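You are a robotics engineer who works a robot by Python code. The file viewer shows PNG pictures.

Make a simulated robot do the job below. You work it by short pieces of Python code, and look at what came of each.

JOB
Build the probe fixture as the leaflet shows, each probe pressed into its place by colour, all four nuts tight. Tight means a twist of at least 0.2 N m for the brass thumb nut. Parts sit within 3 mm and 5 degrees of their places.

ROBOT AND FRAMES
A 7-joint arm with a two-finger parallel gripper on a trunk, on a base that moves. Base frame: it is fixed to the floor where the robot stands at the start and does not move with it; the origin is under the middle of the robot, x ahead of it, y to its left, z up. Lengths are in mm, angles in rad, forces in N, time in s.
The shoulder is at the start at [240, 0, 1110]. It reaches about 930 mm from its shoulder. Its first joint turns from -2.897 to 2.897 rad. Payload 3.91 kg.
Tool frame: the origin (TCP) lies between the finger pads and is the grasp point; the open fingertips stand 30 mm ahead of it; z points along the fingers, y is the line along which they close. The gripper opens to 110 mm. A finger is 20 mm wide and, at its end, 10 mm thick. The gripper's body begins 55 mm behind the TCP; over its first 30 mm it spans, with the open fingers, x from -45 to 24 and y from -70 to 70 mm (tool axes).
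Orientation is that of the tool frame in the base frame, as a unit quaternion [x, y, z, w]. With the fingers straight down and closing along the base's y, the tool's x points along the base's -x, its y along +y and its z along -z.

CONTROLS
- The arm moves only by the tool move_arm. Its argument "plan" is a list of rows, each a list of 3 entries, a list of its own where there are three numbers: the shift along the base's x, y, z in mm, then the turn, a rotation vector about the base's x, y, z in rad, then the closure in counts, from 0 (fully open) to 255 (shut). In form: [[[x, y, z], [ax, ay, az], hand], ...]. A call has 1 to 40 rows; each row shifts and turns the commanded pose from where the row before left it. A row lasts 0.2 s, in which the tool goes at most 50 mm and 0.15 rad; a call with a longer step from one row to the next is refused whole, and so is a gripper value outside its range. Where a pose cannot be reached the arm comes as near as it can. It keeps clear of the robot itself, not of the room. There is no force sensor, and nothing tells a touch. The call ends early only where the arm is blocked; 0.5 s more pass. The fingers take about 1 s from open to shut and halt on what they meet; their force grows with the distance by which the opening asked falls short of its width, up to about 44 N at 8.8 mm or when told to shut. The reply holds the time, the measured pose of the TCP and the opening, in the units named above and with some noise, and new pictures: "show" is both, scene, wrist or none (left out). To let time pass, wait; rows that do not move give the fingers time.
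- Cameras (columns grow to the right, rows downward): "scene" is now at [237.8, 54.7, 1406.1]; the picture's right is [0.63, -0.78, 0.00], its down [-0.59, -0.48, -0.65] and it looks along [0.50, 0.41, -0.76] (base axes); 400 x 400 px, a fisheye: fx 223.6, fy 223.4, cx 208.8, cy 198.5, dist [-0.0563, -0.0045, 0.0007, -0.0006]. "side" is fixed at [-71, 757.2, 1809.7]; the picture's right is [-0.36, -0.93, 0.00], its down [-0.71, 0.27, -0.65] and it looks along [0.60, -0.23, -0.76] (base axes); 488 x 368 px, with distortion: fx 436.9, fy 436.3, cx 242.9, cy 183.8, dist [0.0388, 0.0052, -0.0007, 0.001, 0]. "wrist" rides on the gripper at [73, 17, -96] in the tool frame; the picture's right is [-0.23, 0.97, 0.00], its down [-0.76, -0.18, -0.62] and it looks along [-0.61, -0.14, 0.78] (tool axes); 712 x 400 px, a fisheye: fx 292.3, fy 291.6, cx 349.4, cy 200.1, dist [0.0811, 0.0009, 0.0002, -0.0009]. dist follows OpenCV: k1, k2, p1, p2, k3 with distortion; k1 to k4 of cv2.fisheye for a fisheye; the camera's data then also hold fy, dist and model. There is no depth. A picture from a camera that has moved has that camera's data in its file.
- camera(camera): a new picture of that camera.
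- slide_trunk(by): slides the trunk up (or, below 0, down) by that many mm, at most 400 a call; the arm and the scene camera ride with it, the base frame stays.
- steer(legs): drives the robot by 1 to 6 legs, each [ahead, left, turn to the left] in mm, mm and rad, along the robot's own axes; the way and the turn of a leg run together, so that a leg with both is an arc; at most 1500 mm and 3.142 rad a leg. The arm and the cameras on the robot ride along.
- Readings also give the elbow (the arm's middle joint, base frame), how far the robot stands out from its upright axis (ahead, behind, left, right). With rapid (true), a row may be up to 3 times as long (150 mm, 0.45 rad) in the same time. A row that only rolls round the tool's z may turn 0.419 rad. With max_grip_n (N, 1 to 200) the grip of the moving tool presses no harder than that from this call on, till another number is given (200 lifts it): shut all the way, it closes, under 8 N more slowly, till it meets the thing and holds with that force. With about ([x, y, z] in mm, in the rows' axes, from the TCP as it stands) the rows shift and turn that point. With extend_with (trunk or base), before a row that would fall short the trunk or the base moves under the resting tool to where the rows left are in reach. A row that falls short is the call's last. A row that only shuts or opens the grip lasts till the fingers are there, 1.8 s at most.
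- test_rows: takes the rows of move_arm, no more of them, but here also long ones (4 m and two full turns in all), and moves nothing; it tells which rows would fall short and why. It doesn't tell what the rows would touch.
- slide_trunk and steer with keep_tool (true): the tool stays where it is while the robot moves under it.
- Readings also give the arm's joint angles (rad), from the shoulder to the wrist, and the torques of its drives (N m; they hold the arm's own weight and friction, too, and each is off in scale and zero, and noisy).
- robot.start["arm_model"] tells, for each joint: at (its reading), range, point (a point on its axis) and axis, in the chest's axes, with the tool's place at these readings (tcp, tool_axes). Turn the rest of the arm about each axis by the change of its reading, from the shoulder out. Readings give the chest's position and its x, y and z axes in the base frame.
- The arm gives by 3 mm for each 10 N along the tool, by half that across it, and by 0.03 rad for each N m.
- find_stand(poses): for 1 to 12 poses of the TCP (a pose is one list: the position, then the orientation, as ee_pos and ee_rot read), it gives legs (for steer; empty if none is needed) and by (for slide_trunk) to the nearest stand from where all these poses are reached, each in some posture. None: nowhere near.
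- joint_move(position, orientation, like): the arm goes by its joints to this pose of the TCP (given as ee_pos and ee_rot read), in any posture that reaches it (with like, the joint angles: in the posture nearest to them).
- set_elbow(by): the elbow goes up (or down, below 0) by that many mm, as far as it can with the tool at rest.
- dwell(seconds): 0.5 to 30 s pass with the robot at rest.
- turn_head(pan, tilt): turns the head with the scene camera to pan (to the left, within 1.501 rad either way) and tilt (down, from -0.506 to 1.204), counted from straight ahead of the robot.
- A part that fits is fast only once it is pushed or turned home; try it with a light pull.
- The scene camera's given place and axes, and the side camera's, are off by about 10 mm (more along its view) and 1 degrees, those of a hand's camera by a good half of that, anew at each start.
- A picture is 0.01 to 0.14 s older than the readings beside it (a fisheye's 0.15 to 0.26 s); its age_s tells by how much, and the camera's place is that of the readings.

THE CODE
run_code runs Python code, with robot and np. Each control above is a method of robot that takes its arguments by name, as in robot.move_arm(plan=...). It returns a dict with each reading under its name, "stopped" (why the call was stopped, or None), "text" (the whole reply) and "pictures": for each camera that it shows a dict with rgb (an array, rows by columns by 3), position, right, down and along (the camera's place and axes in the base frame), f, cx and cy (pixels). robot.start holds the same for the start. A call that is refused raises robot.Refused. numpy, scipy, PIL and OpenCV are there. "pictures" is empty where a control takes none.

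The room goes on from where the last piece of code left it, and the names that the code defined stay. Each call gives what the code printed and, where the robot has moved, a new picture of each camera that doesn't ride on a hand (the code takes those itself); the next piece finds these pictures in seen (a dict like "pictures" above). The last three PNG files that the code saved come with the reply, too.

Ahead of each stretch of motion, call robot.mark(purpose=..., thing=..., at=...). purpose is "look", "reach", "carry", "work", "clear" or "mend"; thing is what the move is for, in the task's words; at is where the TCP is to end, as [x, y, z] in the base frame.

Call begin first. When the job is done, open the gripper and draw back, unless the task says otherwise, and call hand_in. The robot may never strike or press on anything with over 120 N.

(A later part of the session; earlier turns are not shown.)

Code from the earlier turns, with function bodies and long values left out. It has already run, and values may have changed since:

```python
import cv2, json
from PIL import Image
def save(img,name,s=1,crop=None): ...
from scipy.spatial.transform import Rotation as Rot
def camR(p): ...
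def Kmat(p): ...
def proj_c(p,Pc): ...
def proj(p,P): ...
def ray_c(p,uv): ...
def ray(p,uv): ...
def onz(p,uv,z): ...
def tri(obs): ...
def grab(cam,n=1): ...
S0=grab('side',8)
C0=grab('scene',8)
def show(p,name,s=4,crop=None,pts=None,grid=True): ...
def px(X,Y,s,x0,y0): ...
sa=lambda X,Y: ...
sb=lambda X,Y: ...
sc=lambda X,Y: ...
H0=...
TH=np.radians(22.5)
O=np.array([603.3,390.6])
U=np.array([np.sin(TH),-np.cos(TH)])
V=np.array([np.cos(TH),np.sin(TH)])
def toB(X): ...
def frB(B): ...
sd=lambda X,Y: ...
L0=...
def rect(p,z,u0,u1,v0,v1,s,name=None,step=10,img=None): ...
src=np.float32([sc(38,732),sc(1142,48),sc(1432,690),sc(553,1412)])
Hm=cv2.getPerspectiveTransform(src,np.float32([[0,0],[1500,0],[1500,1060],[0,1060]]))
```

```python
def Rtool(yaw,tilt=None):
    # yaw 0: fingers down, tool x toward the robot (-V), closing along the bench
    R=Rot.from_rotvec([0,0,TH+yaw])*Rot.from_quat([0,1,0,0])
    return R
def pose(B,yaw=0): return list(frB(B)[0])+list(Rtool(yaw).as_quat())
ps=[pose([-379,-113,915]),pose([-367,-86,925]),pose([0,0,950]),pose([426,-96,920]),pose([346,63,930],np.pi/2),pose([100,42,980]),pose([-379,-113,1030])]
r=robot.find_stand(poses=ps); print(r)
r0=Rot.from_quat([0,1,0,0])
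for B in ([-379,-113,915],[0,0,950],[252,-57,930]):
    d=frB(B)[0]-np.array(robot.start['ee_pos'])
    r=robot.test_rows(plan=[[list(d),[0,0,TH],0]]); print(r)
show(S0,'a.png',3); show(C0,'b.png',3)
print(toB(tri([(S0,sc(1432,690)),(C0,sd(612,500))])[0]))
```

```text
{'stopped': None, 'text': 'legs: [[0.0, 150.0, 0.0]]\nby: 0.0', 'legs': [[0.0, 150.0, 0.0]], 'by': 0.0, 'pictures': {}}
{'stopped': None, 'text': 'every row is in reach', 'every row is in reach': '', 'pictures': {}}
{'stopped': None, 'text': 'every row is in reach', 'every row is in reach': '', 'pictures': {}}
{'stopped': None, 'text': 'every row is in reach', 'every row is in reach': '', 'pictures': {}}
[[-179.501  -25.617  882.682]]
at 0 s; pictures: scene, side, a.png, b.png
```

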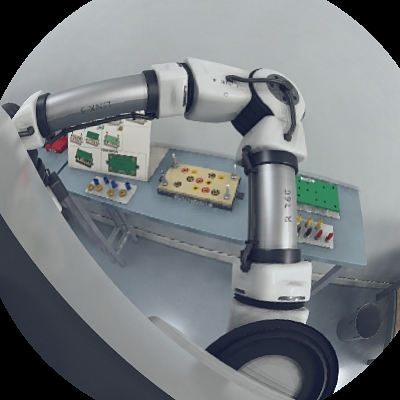

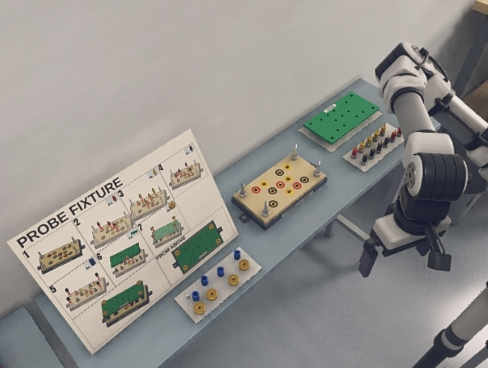

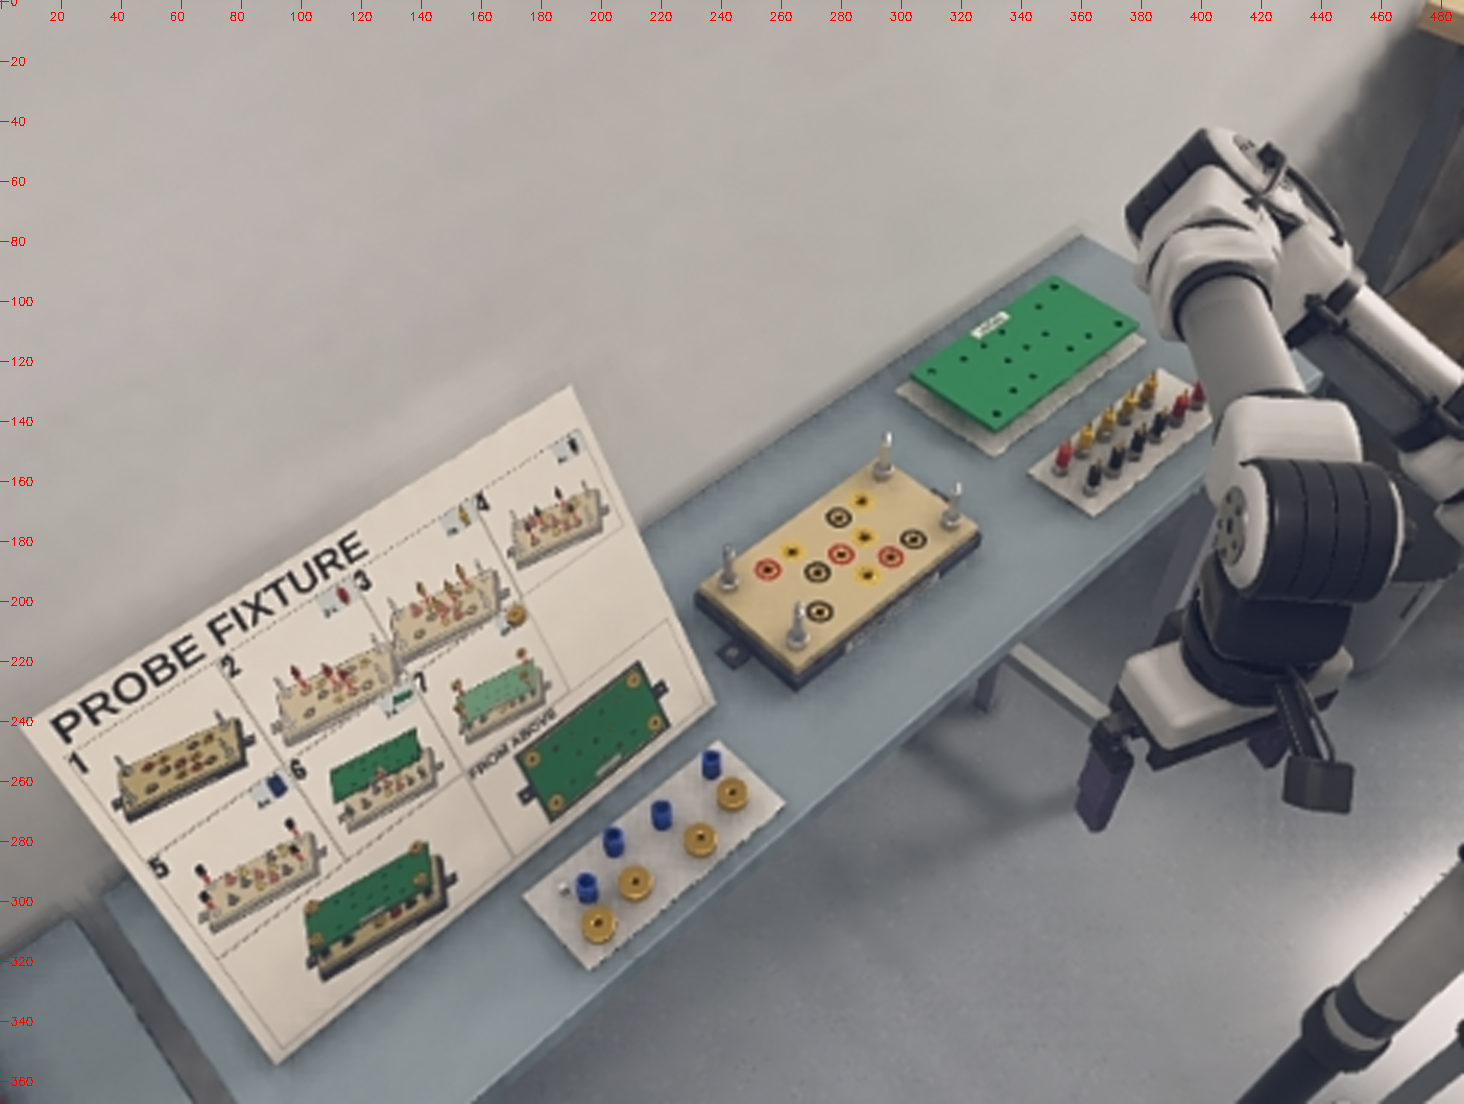

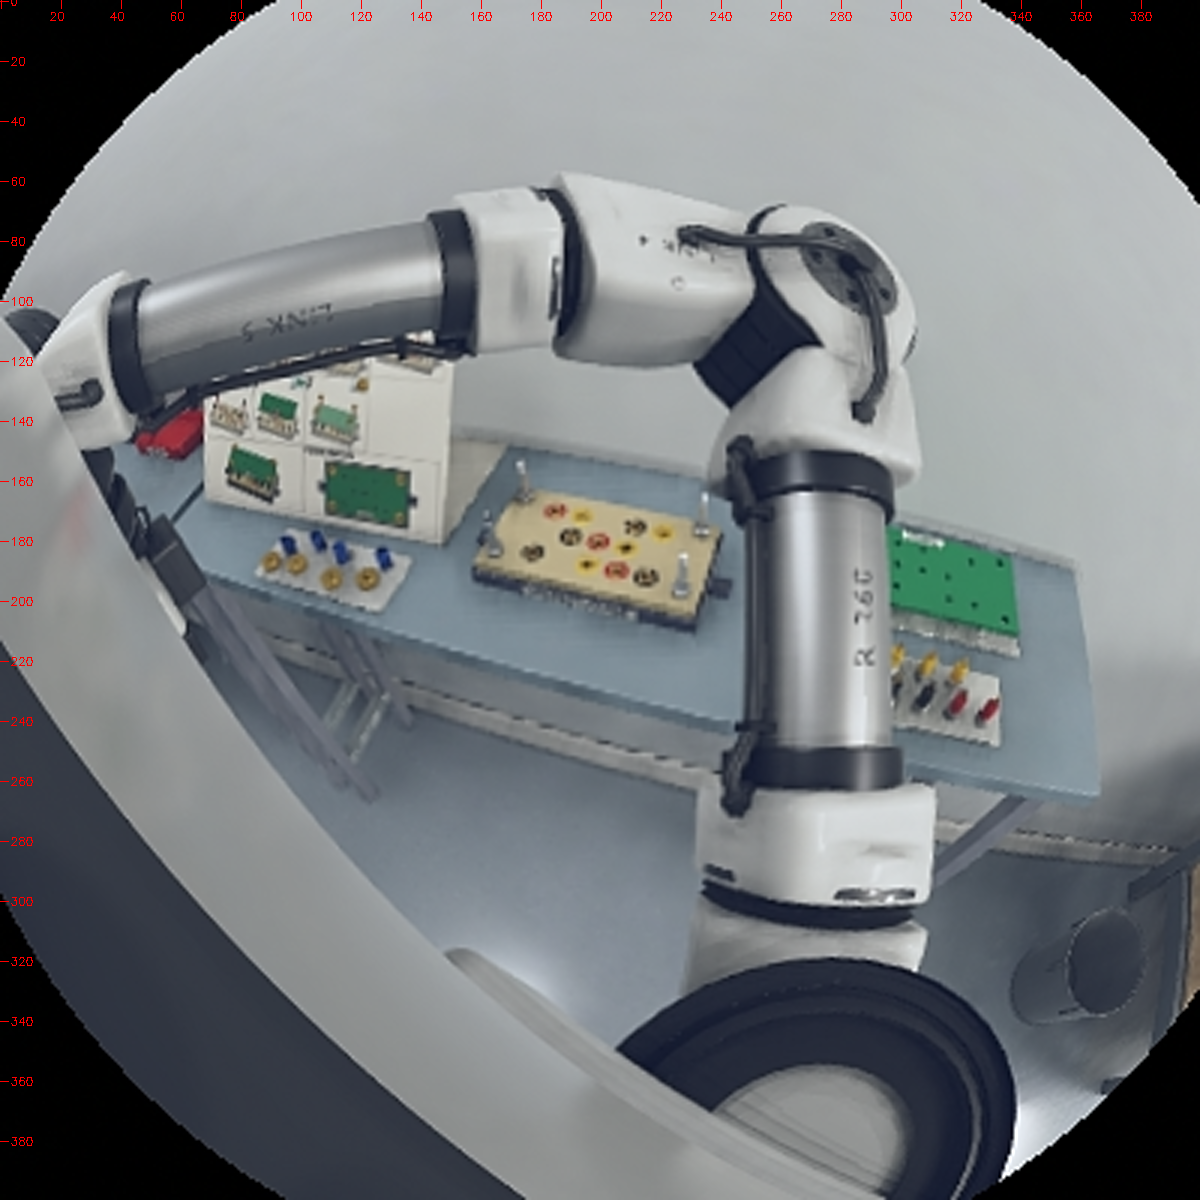

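```python
LOG=[]
def rep(r,full=False):
    LOG.append({k:v for k,v in r.items() if k!='pictures'})
    R=Rot.from_quat(r['ee_rot']).as_matrix()
    yaw=np.degrees((np.arctan2(R[1,0],R[0,0])-np.pi-TH+np.pi)%(2*np.pi)-np.pi)
    print('t',r['clock'],'stopped',r['stopped'],'pos',r['ee_pos'],'B',toB(r['ee_pos'])[0].round(1),'yaw %.2f'%yaw,'zdir',R[:,2].round(4),'w',r['gripper_width'])
    print('   q',r['joint angles'],'tau',r['joint torques'],'elbow',r['elbow'],'chest',r['chest position'])
    if full: print(r['text'])
robot.mark(purpose='reach',thing='red probe',at=[209,510,1133])
r=robot.steer(legs=[[0,150,0]]); rep(r,True)
W0=grab('wrist',3); print(W0['position'],camR(W0))
show(W0,'a.png',2)
```

```text
t 1.9 stopped None pos [209.8, 506.5, 1133.0] B [-257.7 -319.2 1133. ] yaw -22.50 zdir [ 0.  0. -1.] w 110.2
   q [-0.48, 1.972, -1.133, 2.075, -1.004, 1.723, -0.45] tau [0.36, 12.67, 7.83, -4.2, -0.01, -0.03, 0.01] elbow [512.2, 325.9, 1266.6] chest [140.4, 147.2, 1109.5]
clock: 1.9
ee_pos: [209.8, 506.5, 1133.0]
ee_rot: [0.0, 1.0, 0.0, 0.0]
gripper_width: 110.2
joint angles: [-0.48, 1.972, -1.133, 2.075, -1.004, 1.723, -0.45]
joint torques: [0.36, 12.67, 7.83, -4.2, -0.01, -0.03, 0.01]
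elbow: [512.2, 325.9, 1266.6]
trunk travel left (down, up): [-625.0, 57.0]
robot x, y, heading: [-1.9, 146.5, -0.003]
stands out: [582.0, 340.0, 429.0, 340.0]
chest position: [140.4, 147.2, 1109.5]
chest axes: [[1.0, 0.0, 0.0], [0.0, 1.0, 0.0003], [0.0, -0.0003, 1.0]]
head pan, tilt: [0.679, 0.866]
[ 136.6  525.1 1227.5] [[ 0.227  0.974  0.001]
 [ 0.761 -0.177  0.624]
 [ 0.608 -0.141 -0.782]]
at 2 s; pictures: scene, side, a.png
```

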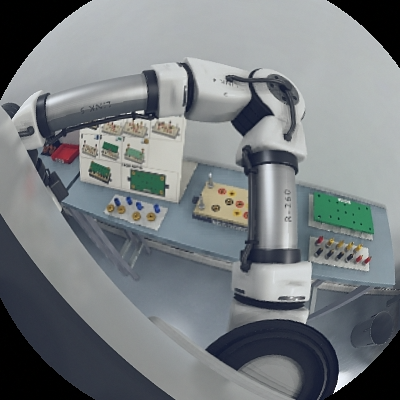

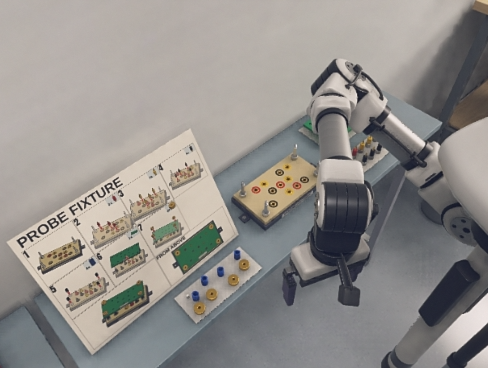

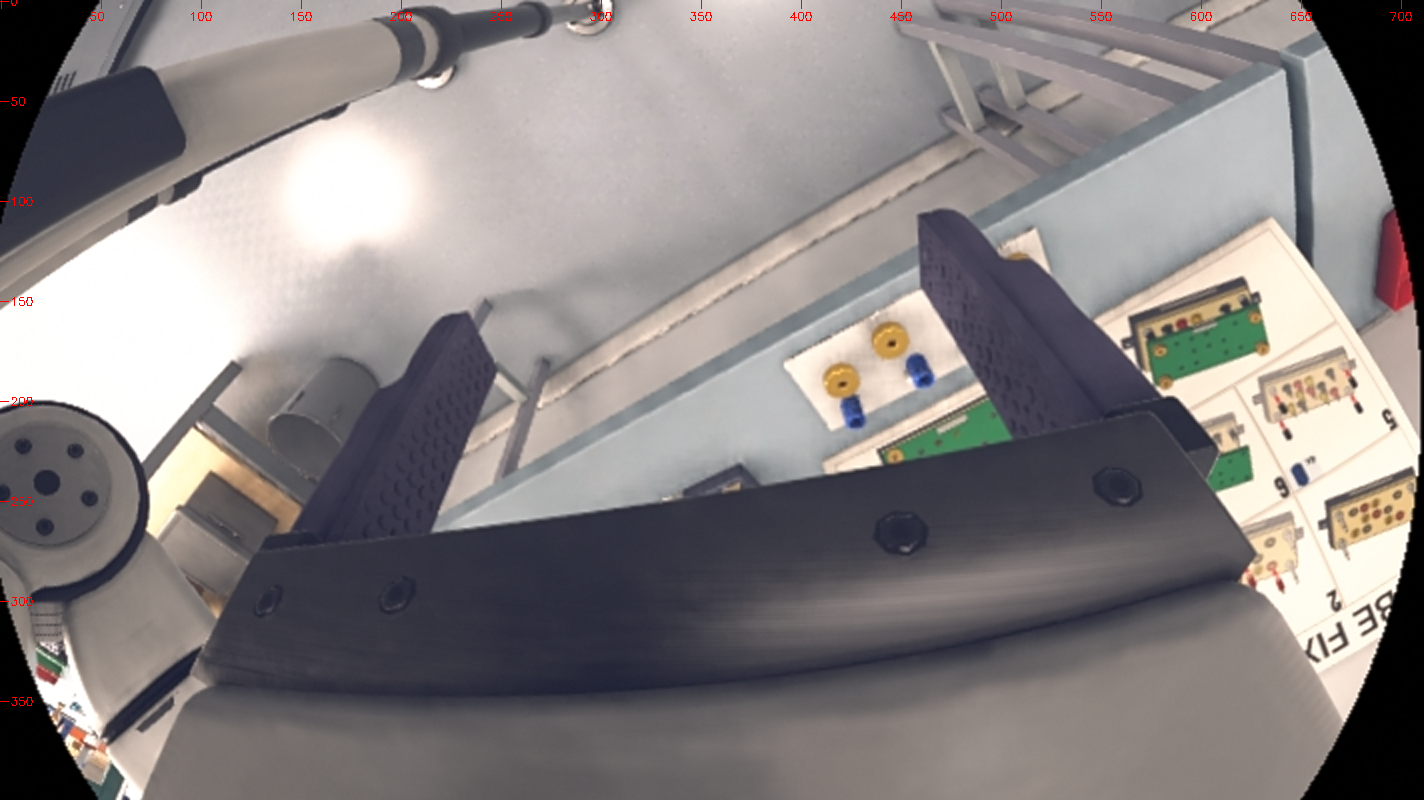

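```python
C1=grab('scene',8); S1=grab('side',4)
show(C1,'a.png',6,(60,95,260,250)); show(C1,'b.png',9,(290,175,400,290))
# leaflet top corners assuming same u as bottom corners
for q,u in [((1142,48),-180),((38,732),-604)]:
    v=ray(S0,sc(*q))[0]; p0=S0['position']
    t=(u-toB(p0)[0,0])/(v[:2]@U); print(toB(p0+t*v))
R0=Rot.from_quat([0,1,0,0])
def Rst(s): return Rot.from_rotvec([s[3],s[4],0])*Rot.from_rotvec([0,0,TH+s[5]])*R0
def cnt(w): return float(np.clip(255*(1-w/110.),0,255))
CUR=np.array([209.5,507.3,1133.3,0,0,-TH,110.])
def st(B=None,yaw=None,w=None,tilt=None,P=None,base=None):
    s=(CUR if base is None else base).copy()
    if B is not None: s[:3]=frB(B)[0]
    if P is not None: s[:3]=P
    if yaw is not None: s[5]=np.radians(yaw)
    if w is not None: s[6]=w
    if tilt is not None: s[3:5]=tilt
    return s
def path(wps,v=220.,blend=30.,acc=500.,om=0.7,start=None):
    """wps: states or (state, speed of the leg to it[, blend at it]); returns the states of the rows"""
    pts=[(CUR if start is None else start).copy()]; vs=[];bl=[]
    for w in wps:
        if isinstance(w,tuple): pts.append(w[0]); vs.append(w[1]); bl.append(w[2] if len(w)>2 else blend)
        else: pts.append(w); vs.append(v); bl.append(blend)
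    Wt=np.array([1,1,1,150,150,150,0.05])
    L=[max(np.linalg.norm((b-a)*Wt),1e-6) for a,b in zip(pts[:-1],pts[1:])]
    S=[pts[0]];VV=[vs[0]]; prev=pts[0]
    for i in range(len(L)):
        a,b=pts[i],pts[i+1]
        if i<len(L)-1:
            r1=min(bl[i],L[i]*(0.5 if i>0 else 0.9)); r2=min(bl[i],L[i+1]*(0.5 if i<len(L)-2 else 0.9))
            e=b+(a-b)*r1/L[i]; f=b+(pts[i+2]-b)*r2/L[i+1]
        else: e=b
        for t in np.linspace(0,1,80)[1:]: S.append(prev+(e-prev)*t); VV.append(vs[i])
        if i<len(L)-1:
            for t in np.linspace(0,1,60)[1:]: S.append((1-t)**2*e+2*t*(1-t)*b+t*t*f); VV.append(vs[i]+(vs[i+1]-vs[i])*t)
            prev=f
    S=np.array(S);VV=np.array(VV,float); d=np.diff(S,axis=0); ds=np.maximum(np.linalg.norm(d*Wt,axis=1),1e-9)
    da=np.linalg.norm(d[:,3:6],axis=1); dp=np.linalg.norm(d[:,:3],axis=1)
    lim=np.minimum(VV[1:]*ds/np.maximum(dp,1e-9),om*ds/np.maximum(da,1e-9)); lim=np.minimum(lim,400)
    lim=np.minimum(lim,100*ds/np.maximum(np.abs(d[:,6]),1e-9))
    vv=np.r_[0,np.minimum(lim[:-1],lim[1:]),0]
    for i in range(1,len(vv)): vv[i]=min(vv[i],np.sqrt(vv[i-1]**2+2*acc*ds[i-1]))
    for i in range(len(vv)-2,-1,-1): vv[i]=min(vv[i],np.sqrt(vv[i+1]**2+2*acc*ds[i]))
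    T=np.r_[0,np.cumsum(2*ds/np.maximum(vv[:-1]+vv[1:],1e-6))]
    n=max(int(np.ceil(T[-1]/0.2)),1); tt=np.linspace(0,T[-1],n+1)[1:]
    return np.array([np.interp(tt,T,S[:,j]) for j in range(7)]).T
def rows(states,start=None):
    out=[];p=CUR if start is None else start
    for s in states:
        rv=(Rst(s)*Rst(p).inv()).as_rotvec()
        out.append([[round(float(x),3) for x in s[:3]-p[:3]],[round(float(x),6) for x in rv],int(round(cnt(s[6])))]); p=s
    return out
def run(states,quiet=False,**kw):
    global CUR,LAST
    states=list(states)
    while states:
        part,states=states[:40],states[40:]
        r=robot.move_arm(plan=rows(part),**kw); CUR=np.array(part[-1]).copy(); LAST=r
        if not quiet or r['stopped']: rep(r,bool(r['stopped']))
        if r['stopped']: print('STOPPED'); raise RuntimeError('stopped')
    return r
v1=st([-10,-45,1040],yaw=-60,w=60)
P=path([v1]); print(len(P)); print(robot.test_rows(plan=rows(P))['text'])
```

```text
[[-180.     128.342 1143.55 ]]
[[-604.     -45.483 1325.85 ]]
11
every row is in reach
at 2 s; pictures: scene, side, a.png, b.png
```

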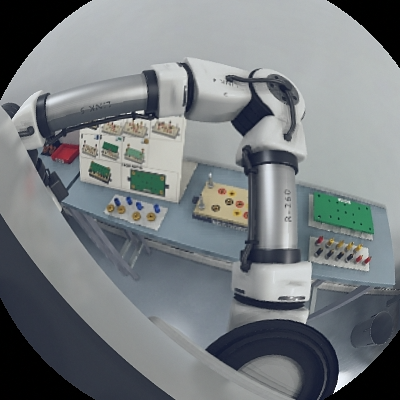

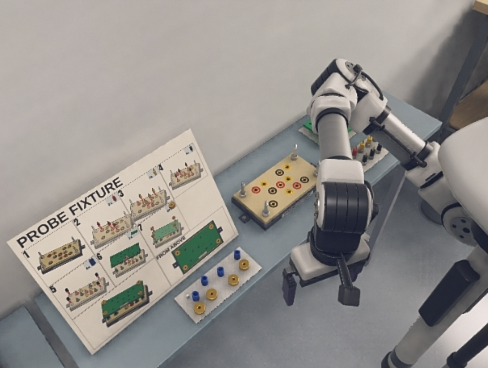

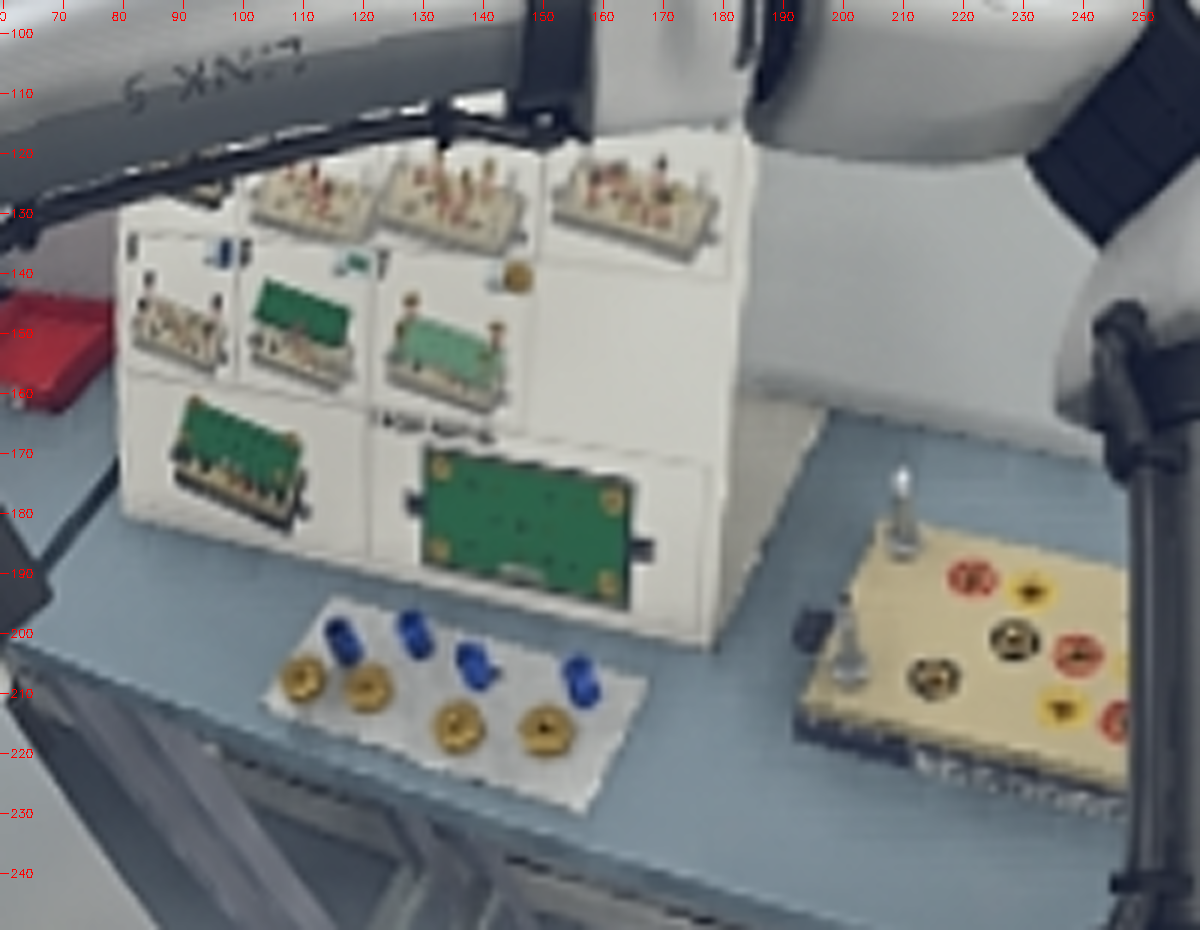

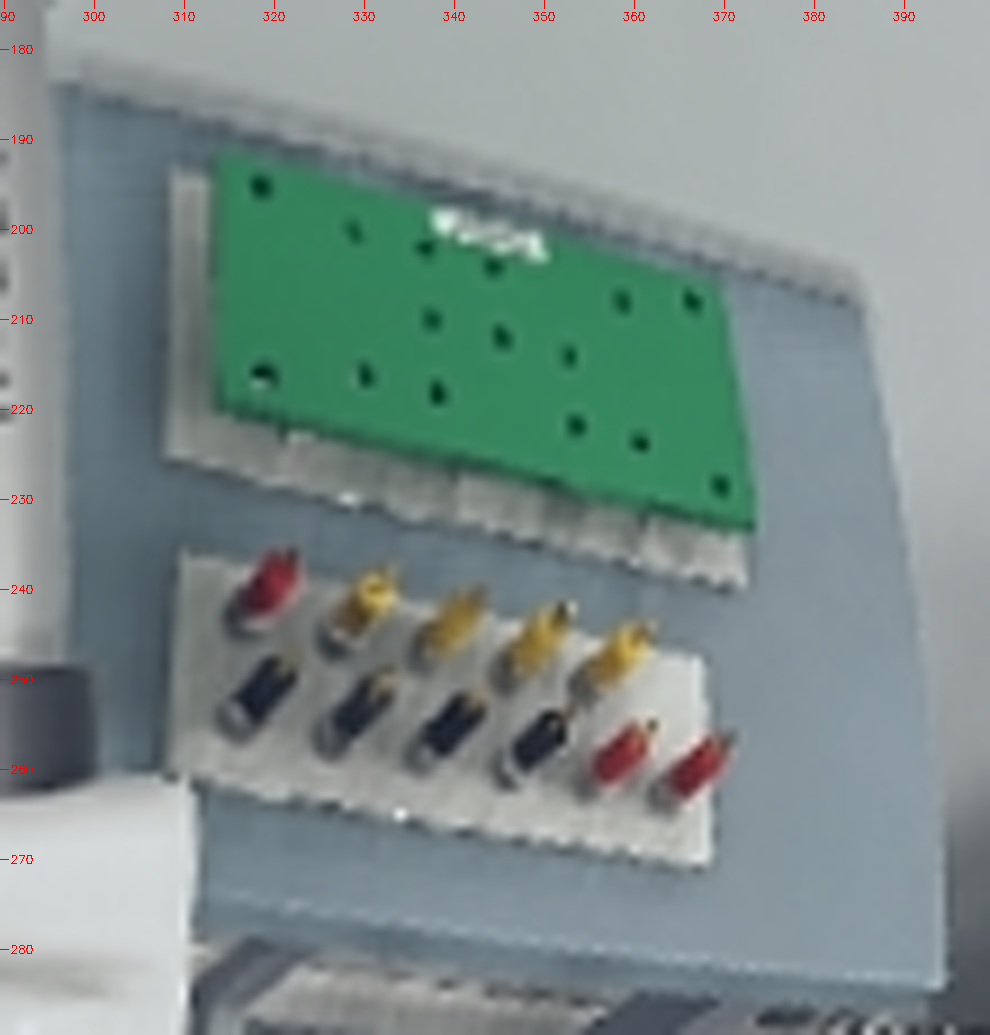

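```python
robot.mark(purpose='reach',thing='red probe',at=list(frB([252,-57,925])[0]))
v1=st([-10,-40,1030],yaw=-60,w=110)
run(path([v1]))
VIEWS={}
def view(name,n=3):
    p=grab('wrist',n); p['cmd']=CUR.copy(); p['rd']=LOG[-1]; p.pop('ims'); VIEWS[name]=p; return p
p=view('v1'); print(CUR,p['position'],camR(p),p['age_s'])
show(p,'a.png',2)
```

```text
t 4.7 stopped None pos [561.6, 383.3, 1028.7] B [  -9.2  -41.3 1028.7] yaw -59.95 zdir [-0.001 -0.002 -1.   ] w 110.2
   q [0.443, 1.744, -1.326, 2.105, -1.297, 1.691, -0.789] tau [0.32, 14.69, 8.6, -2.26, -0.03, -0.05, 0.01] elbow [572.6, 26.6, 1181.5] chest [139.3, 148.7, 1111.5]
[ 562.518  384.531 1030.       0.       0.      -1.047  110.   ] [ 514.8  443.2 1123.2] [[ 0.773  0.634 -0.001]
 [ 0.496 -0.604  0.624]
 [ 0.395 -0.483 -0.782]] 0.176
at 5 s; pictures: scene, side, a.png
```

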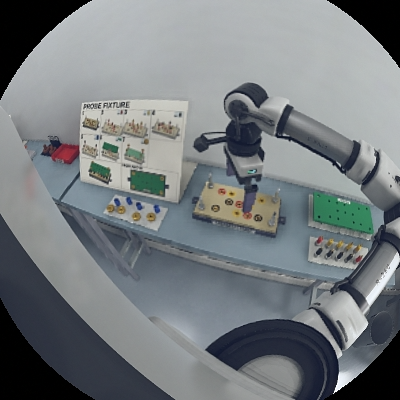

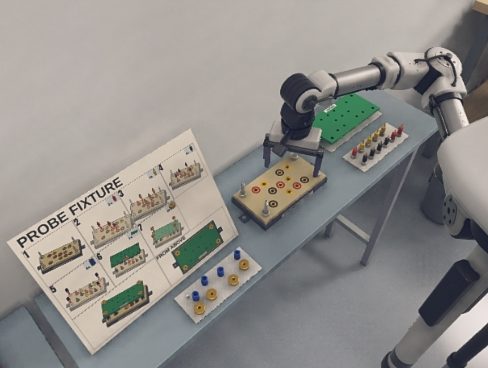

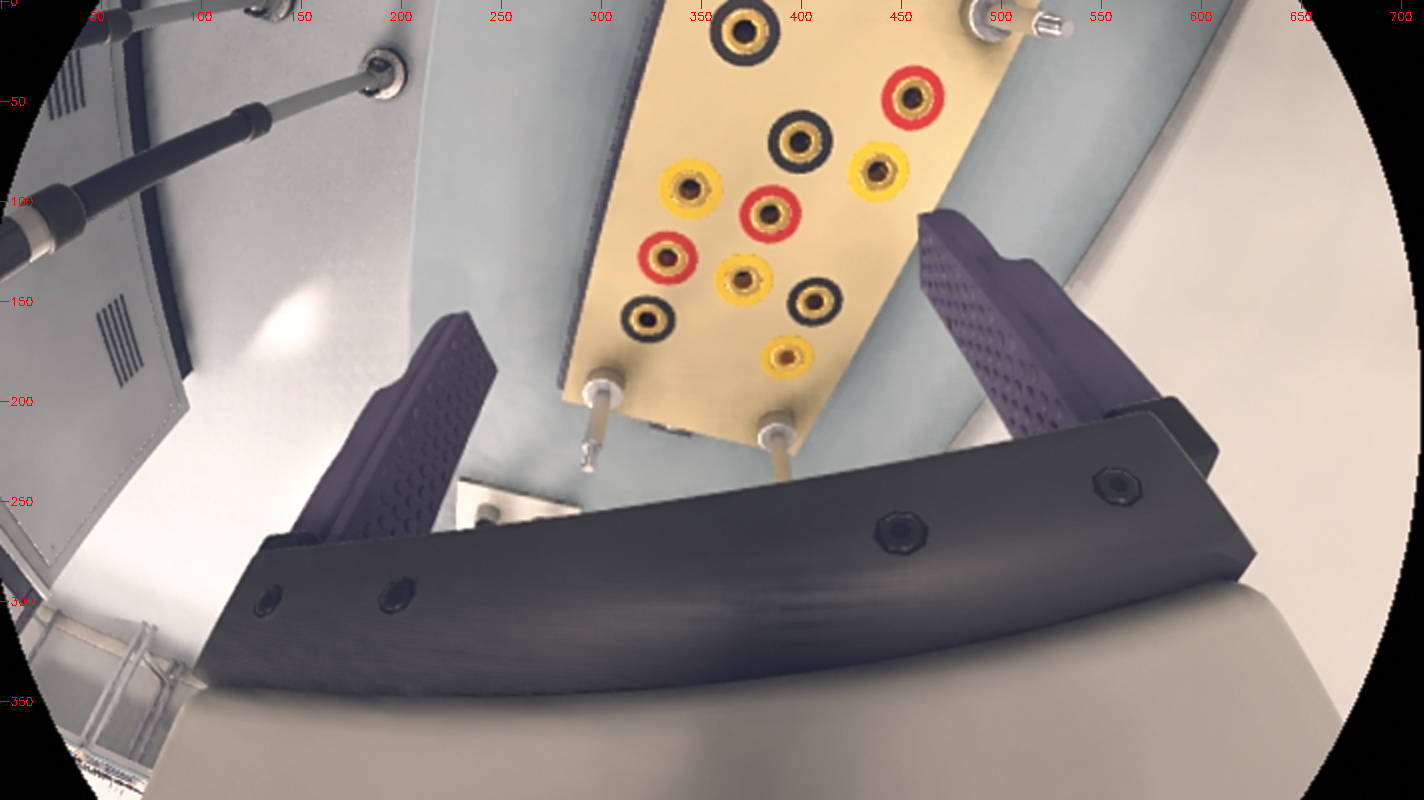

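```python
C2=grab('scene',8); S2=grab('side',8)
p=VIEWS['v1']
show(p,'a.png',5,(270,0,550,250))
rect(p,908,-130,130,-80,80,5,'b.png')
show(C2,'c.png',6,(70,90,300,250))
```

```text
at 5 s; pictures: a.png, b.png, c.png
```

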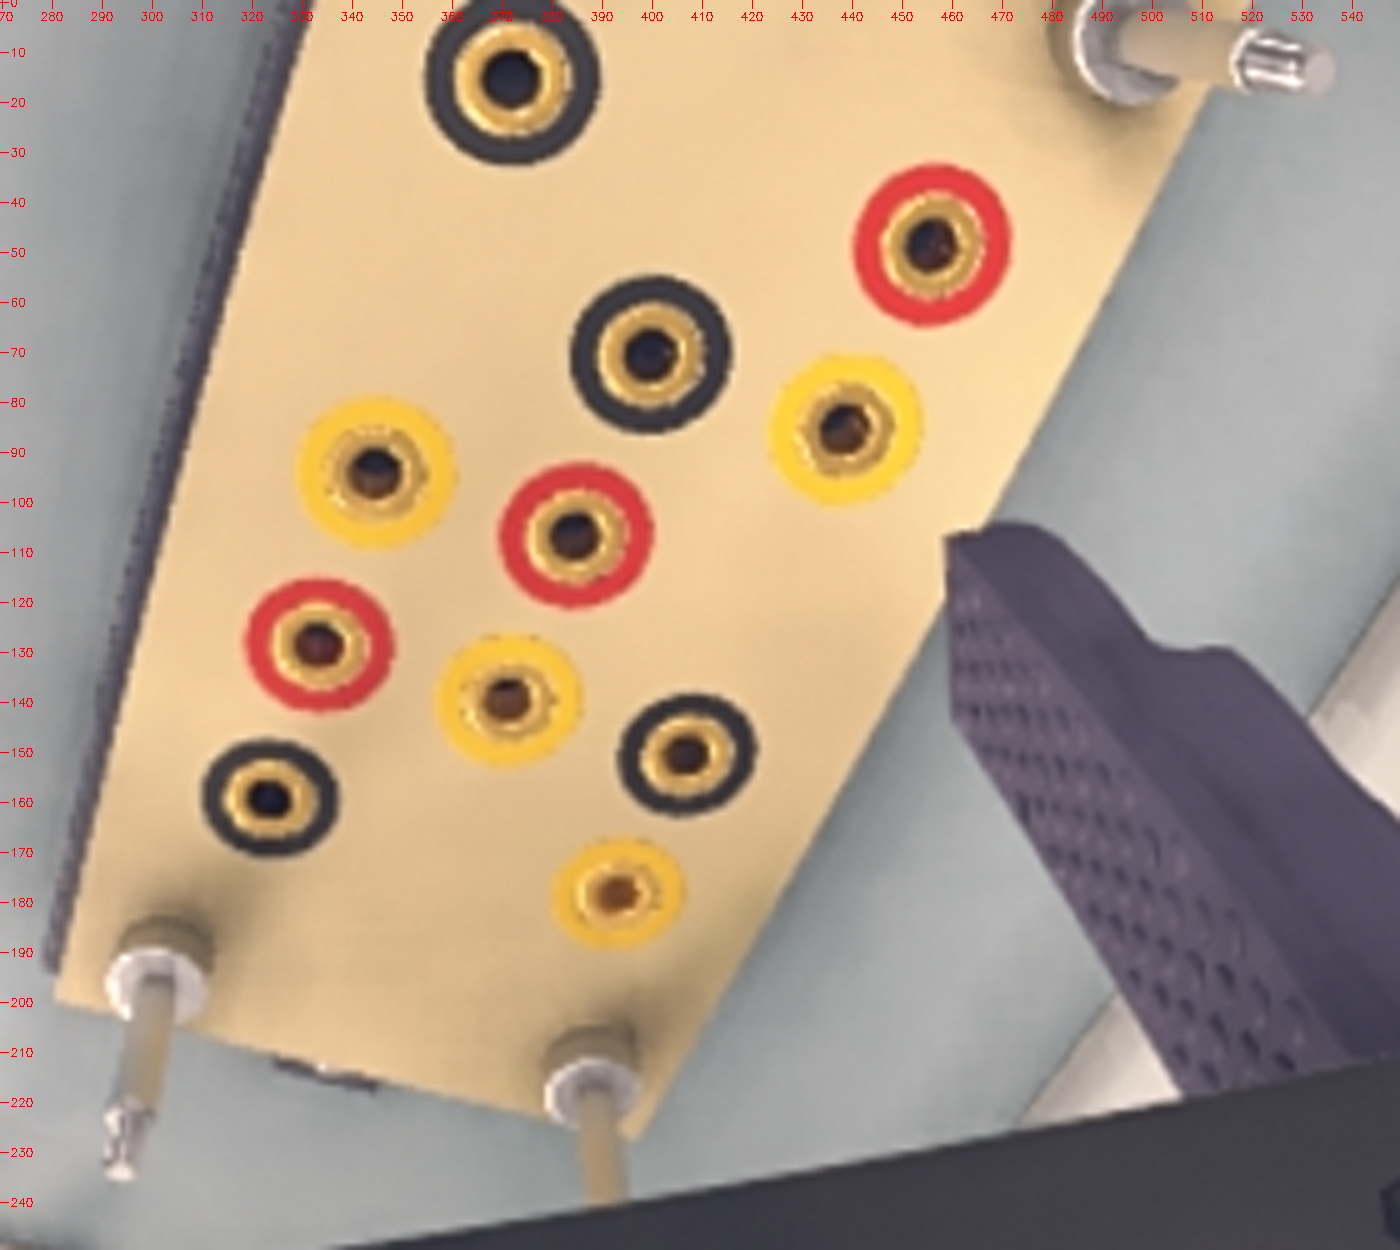

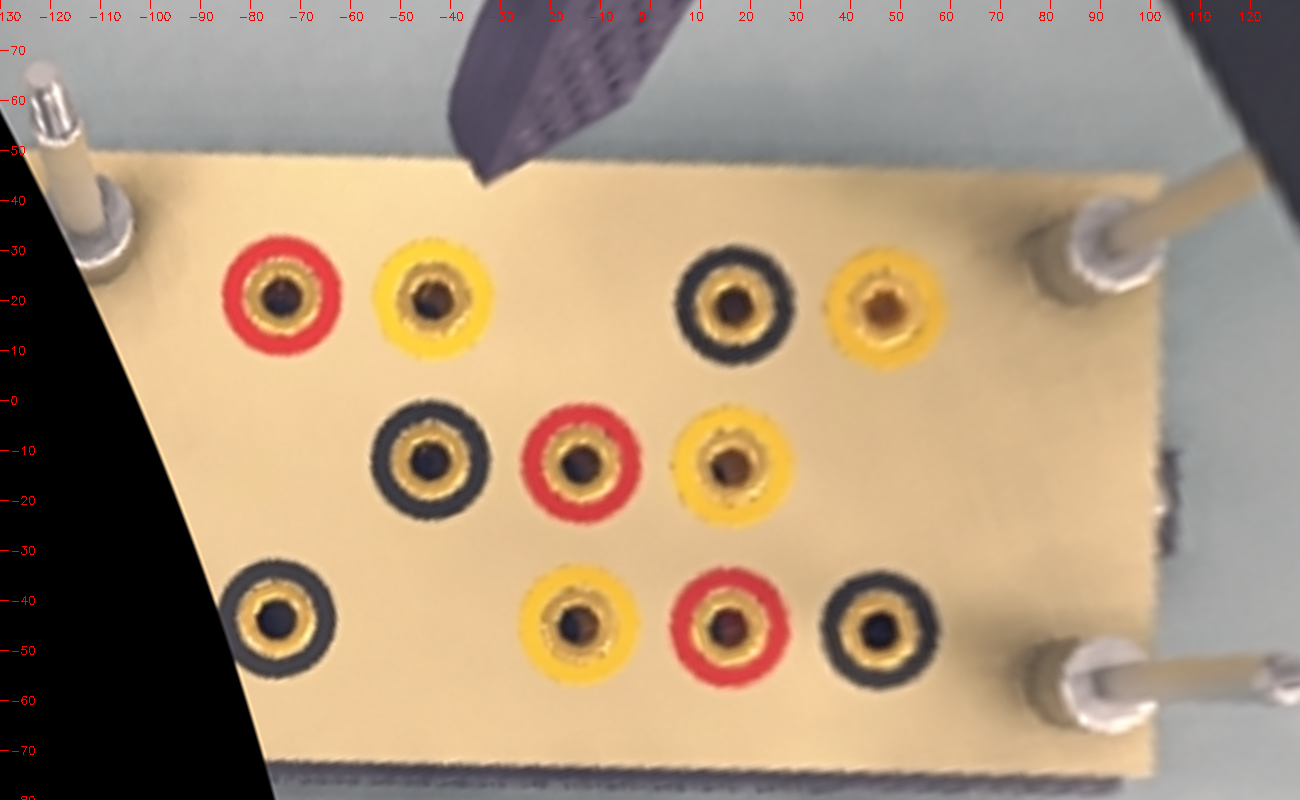

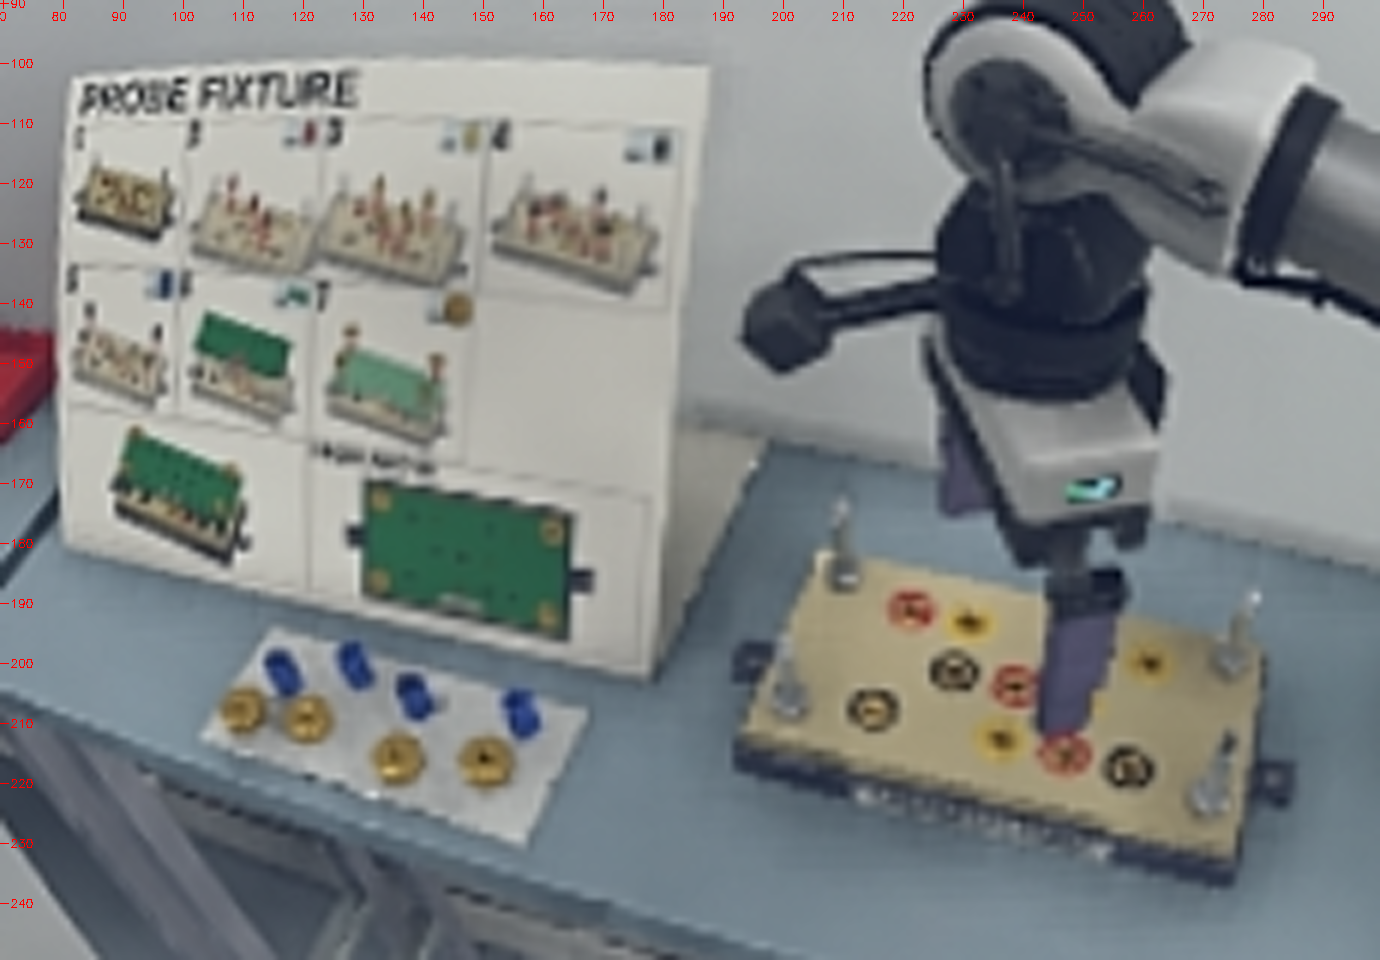

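```python
v2=st([232,-68,1020],yaw=-90,w=110)
run(path([v2]))
p=view('v2'); print(CUR,p['position'],camR(p),p['age_s'])
show(p,'a.png',2)
```

```text
t 6.7 stopped None pos [629.9, 149.4, 1019.9] B [ 233.   -67.7 1019.9] yaw -90.32 zdir [-0.001  0.003 -1.   ] w 110.2
   q [1.091, 1.71, -1.326, 2.147, -1.319, 1.693, -0.869] tau [0.58, 14.63, 8.59, -2.13, -0.01, 0.12, -0.03] elbow [435.9, -151.2, 1173.1] chest [139.8, 148.1, 1112.2]
[ 629.259  150.237 1020.       0.       0.      -1.571  110.   ] [ 617.1  222.7 1114.7] [[ 0.988  0.157  0.001]
 [ 0.122 -0.775  0.62 ]
 [ 0.098 -0.613 -0.784]] 0.162
at 7 s; pictures: scene, side, a.png
```

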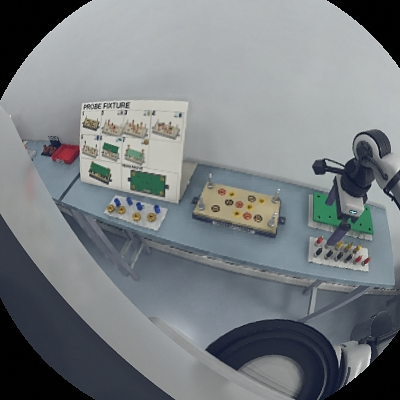

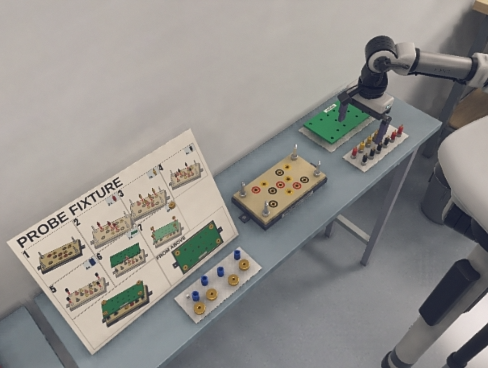

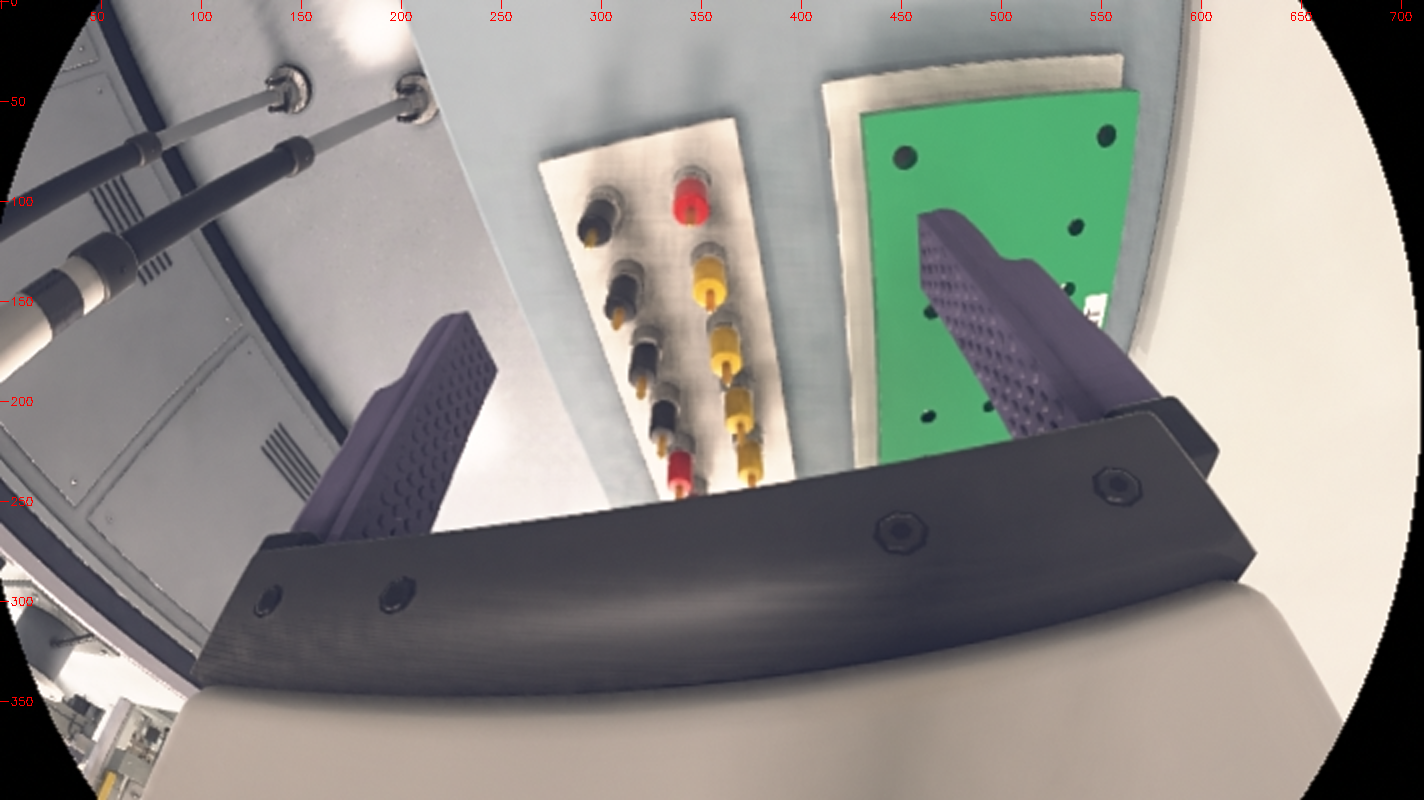

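```python
C3=grab('scene',8); S3=grab('side',8)
p=VIEWS['v2']
show(p,'a.png',7,(260,50,420,255))
show(p,'b.png',6,(400,15,600,235))
show(p,'c.png',8,(190,140,270,230))
```

```text
at 7 s; pictures: a.png, b.png, c.png
```

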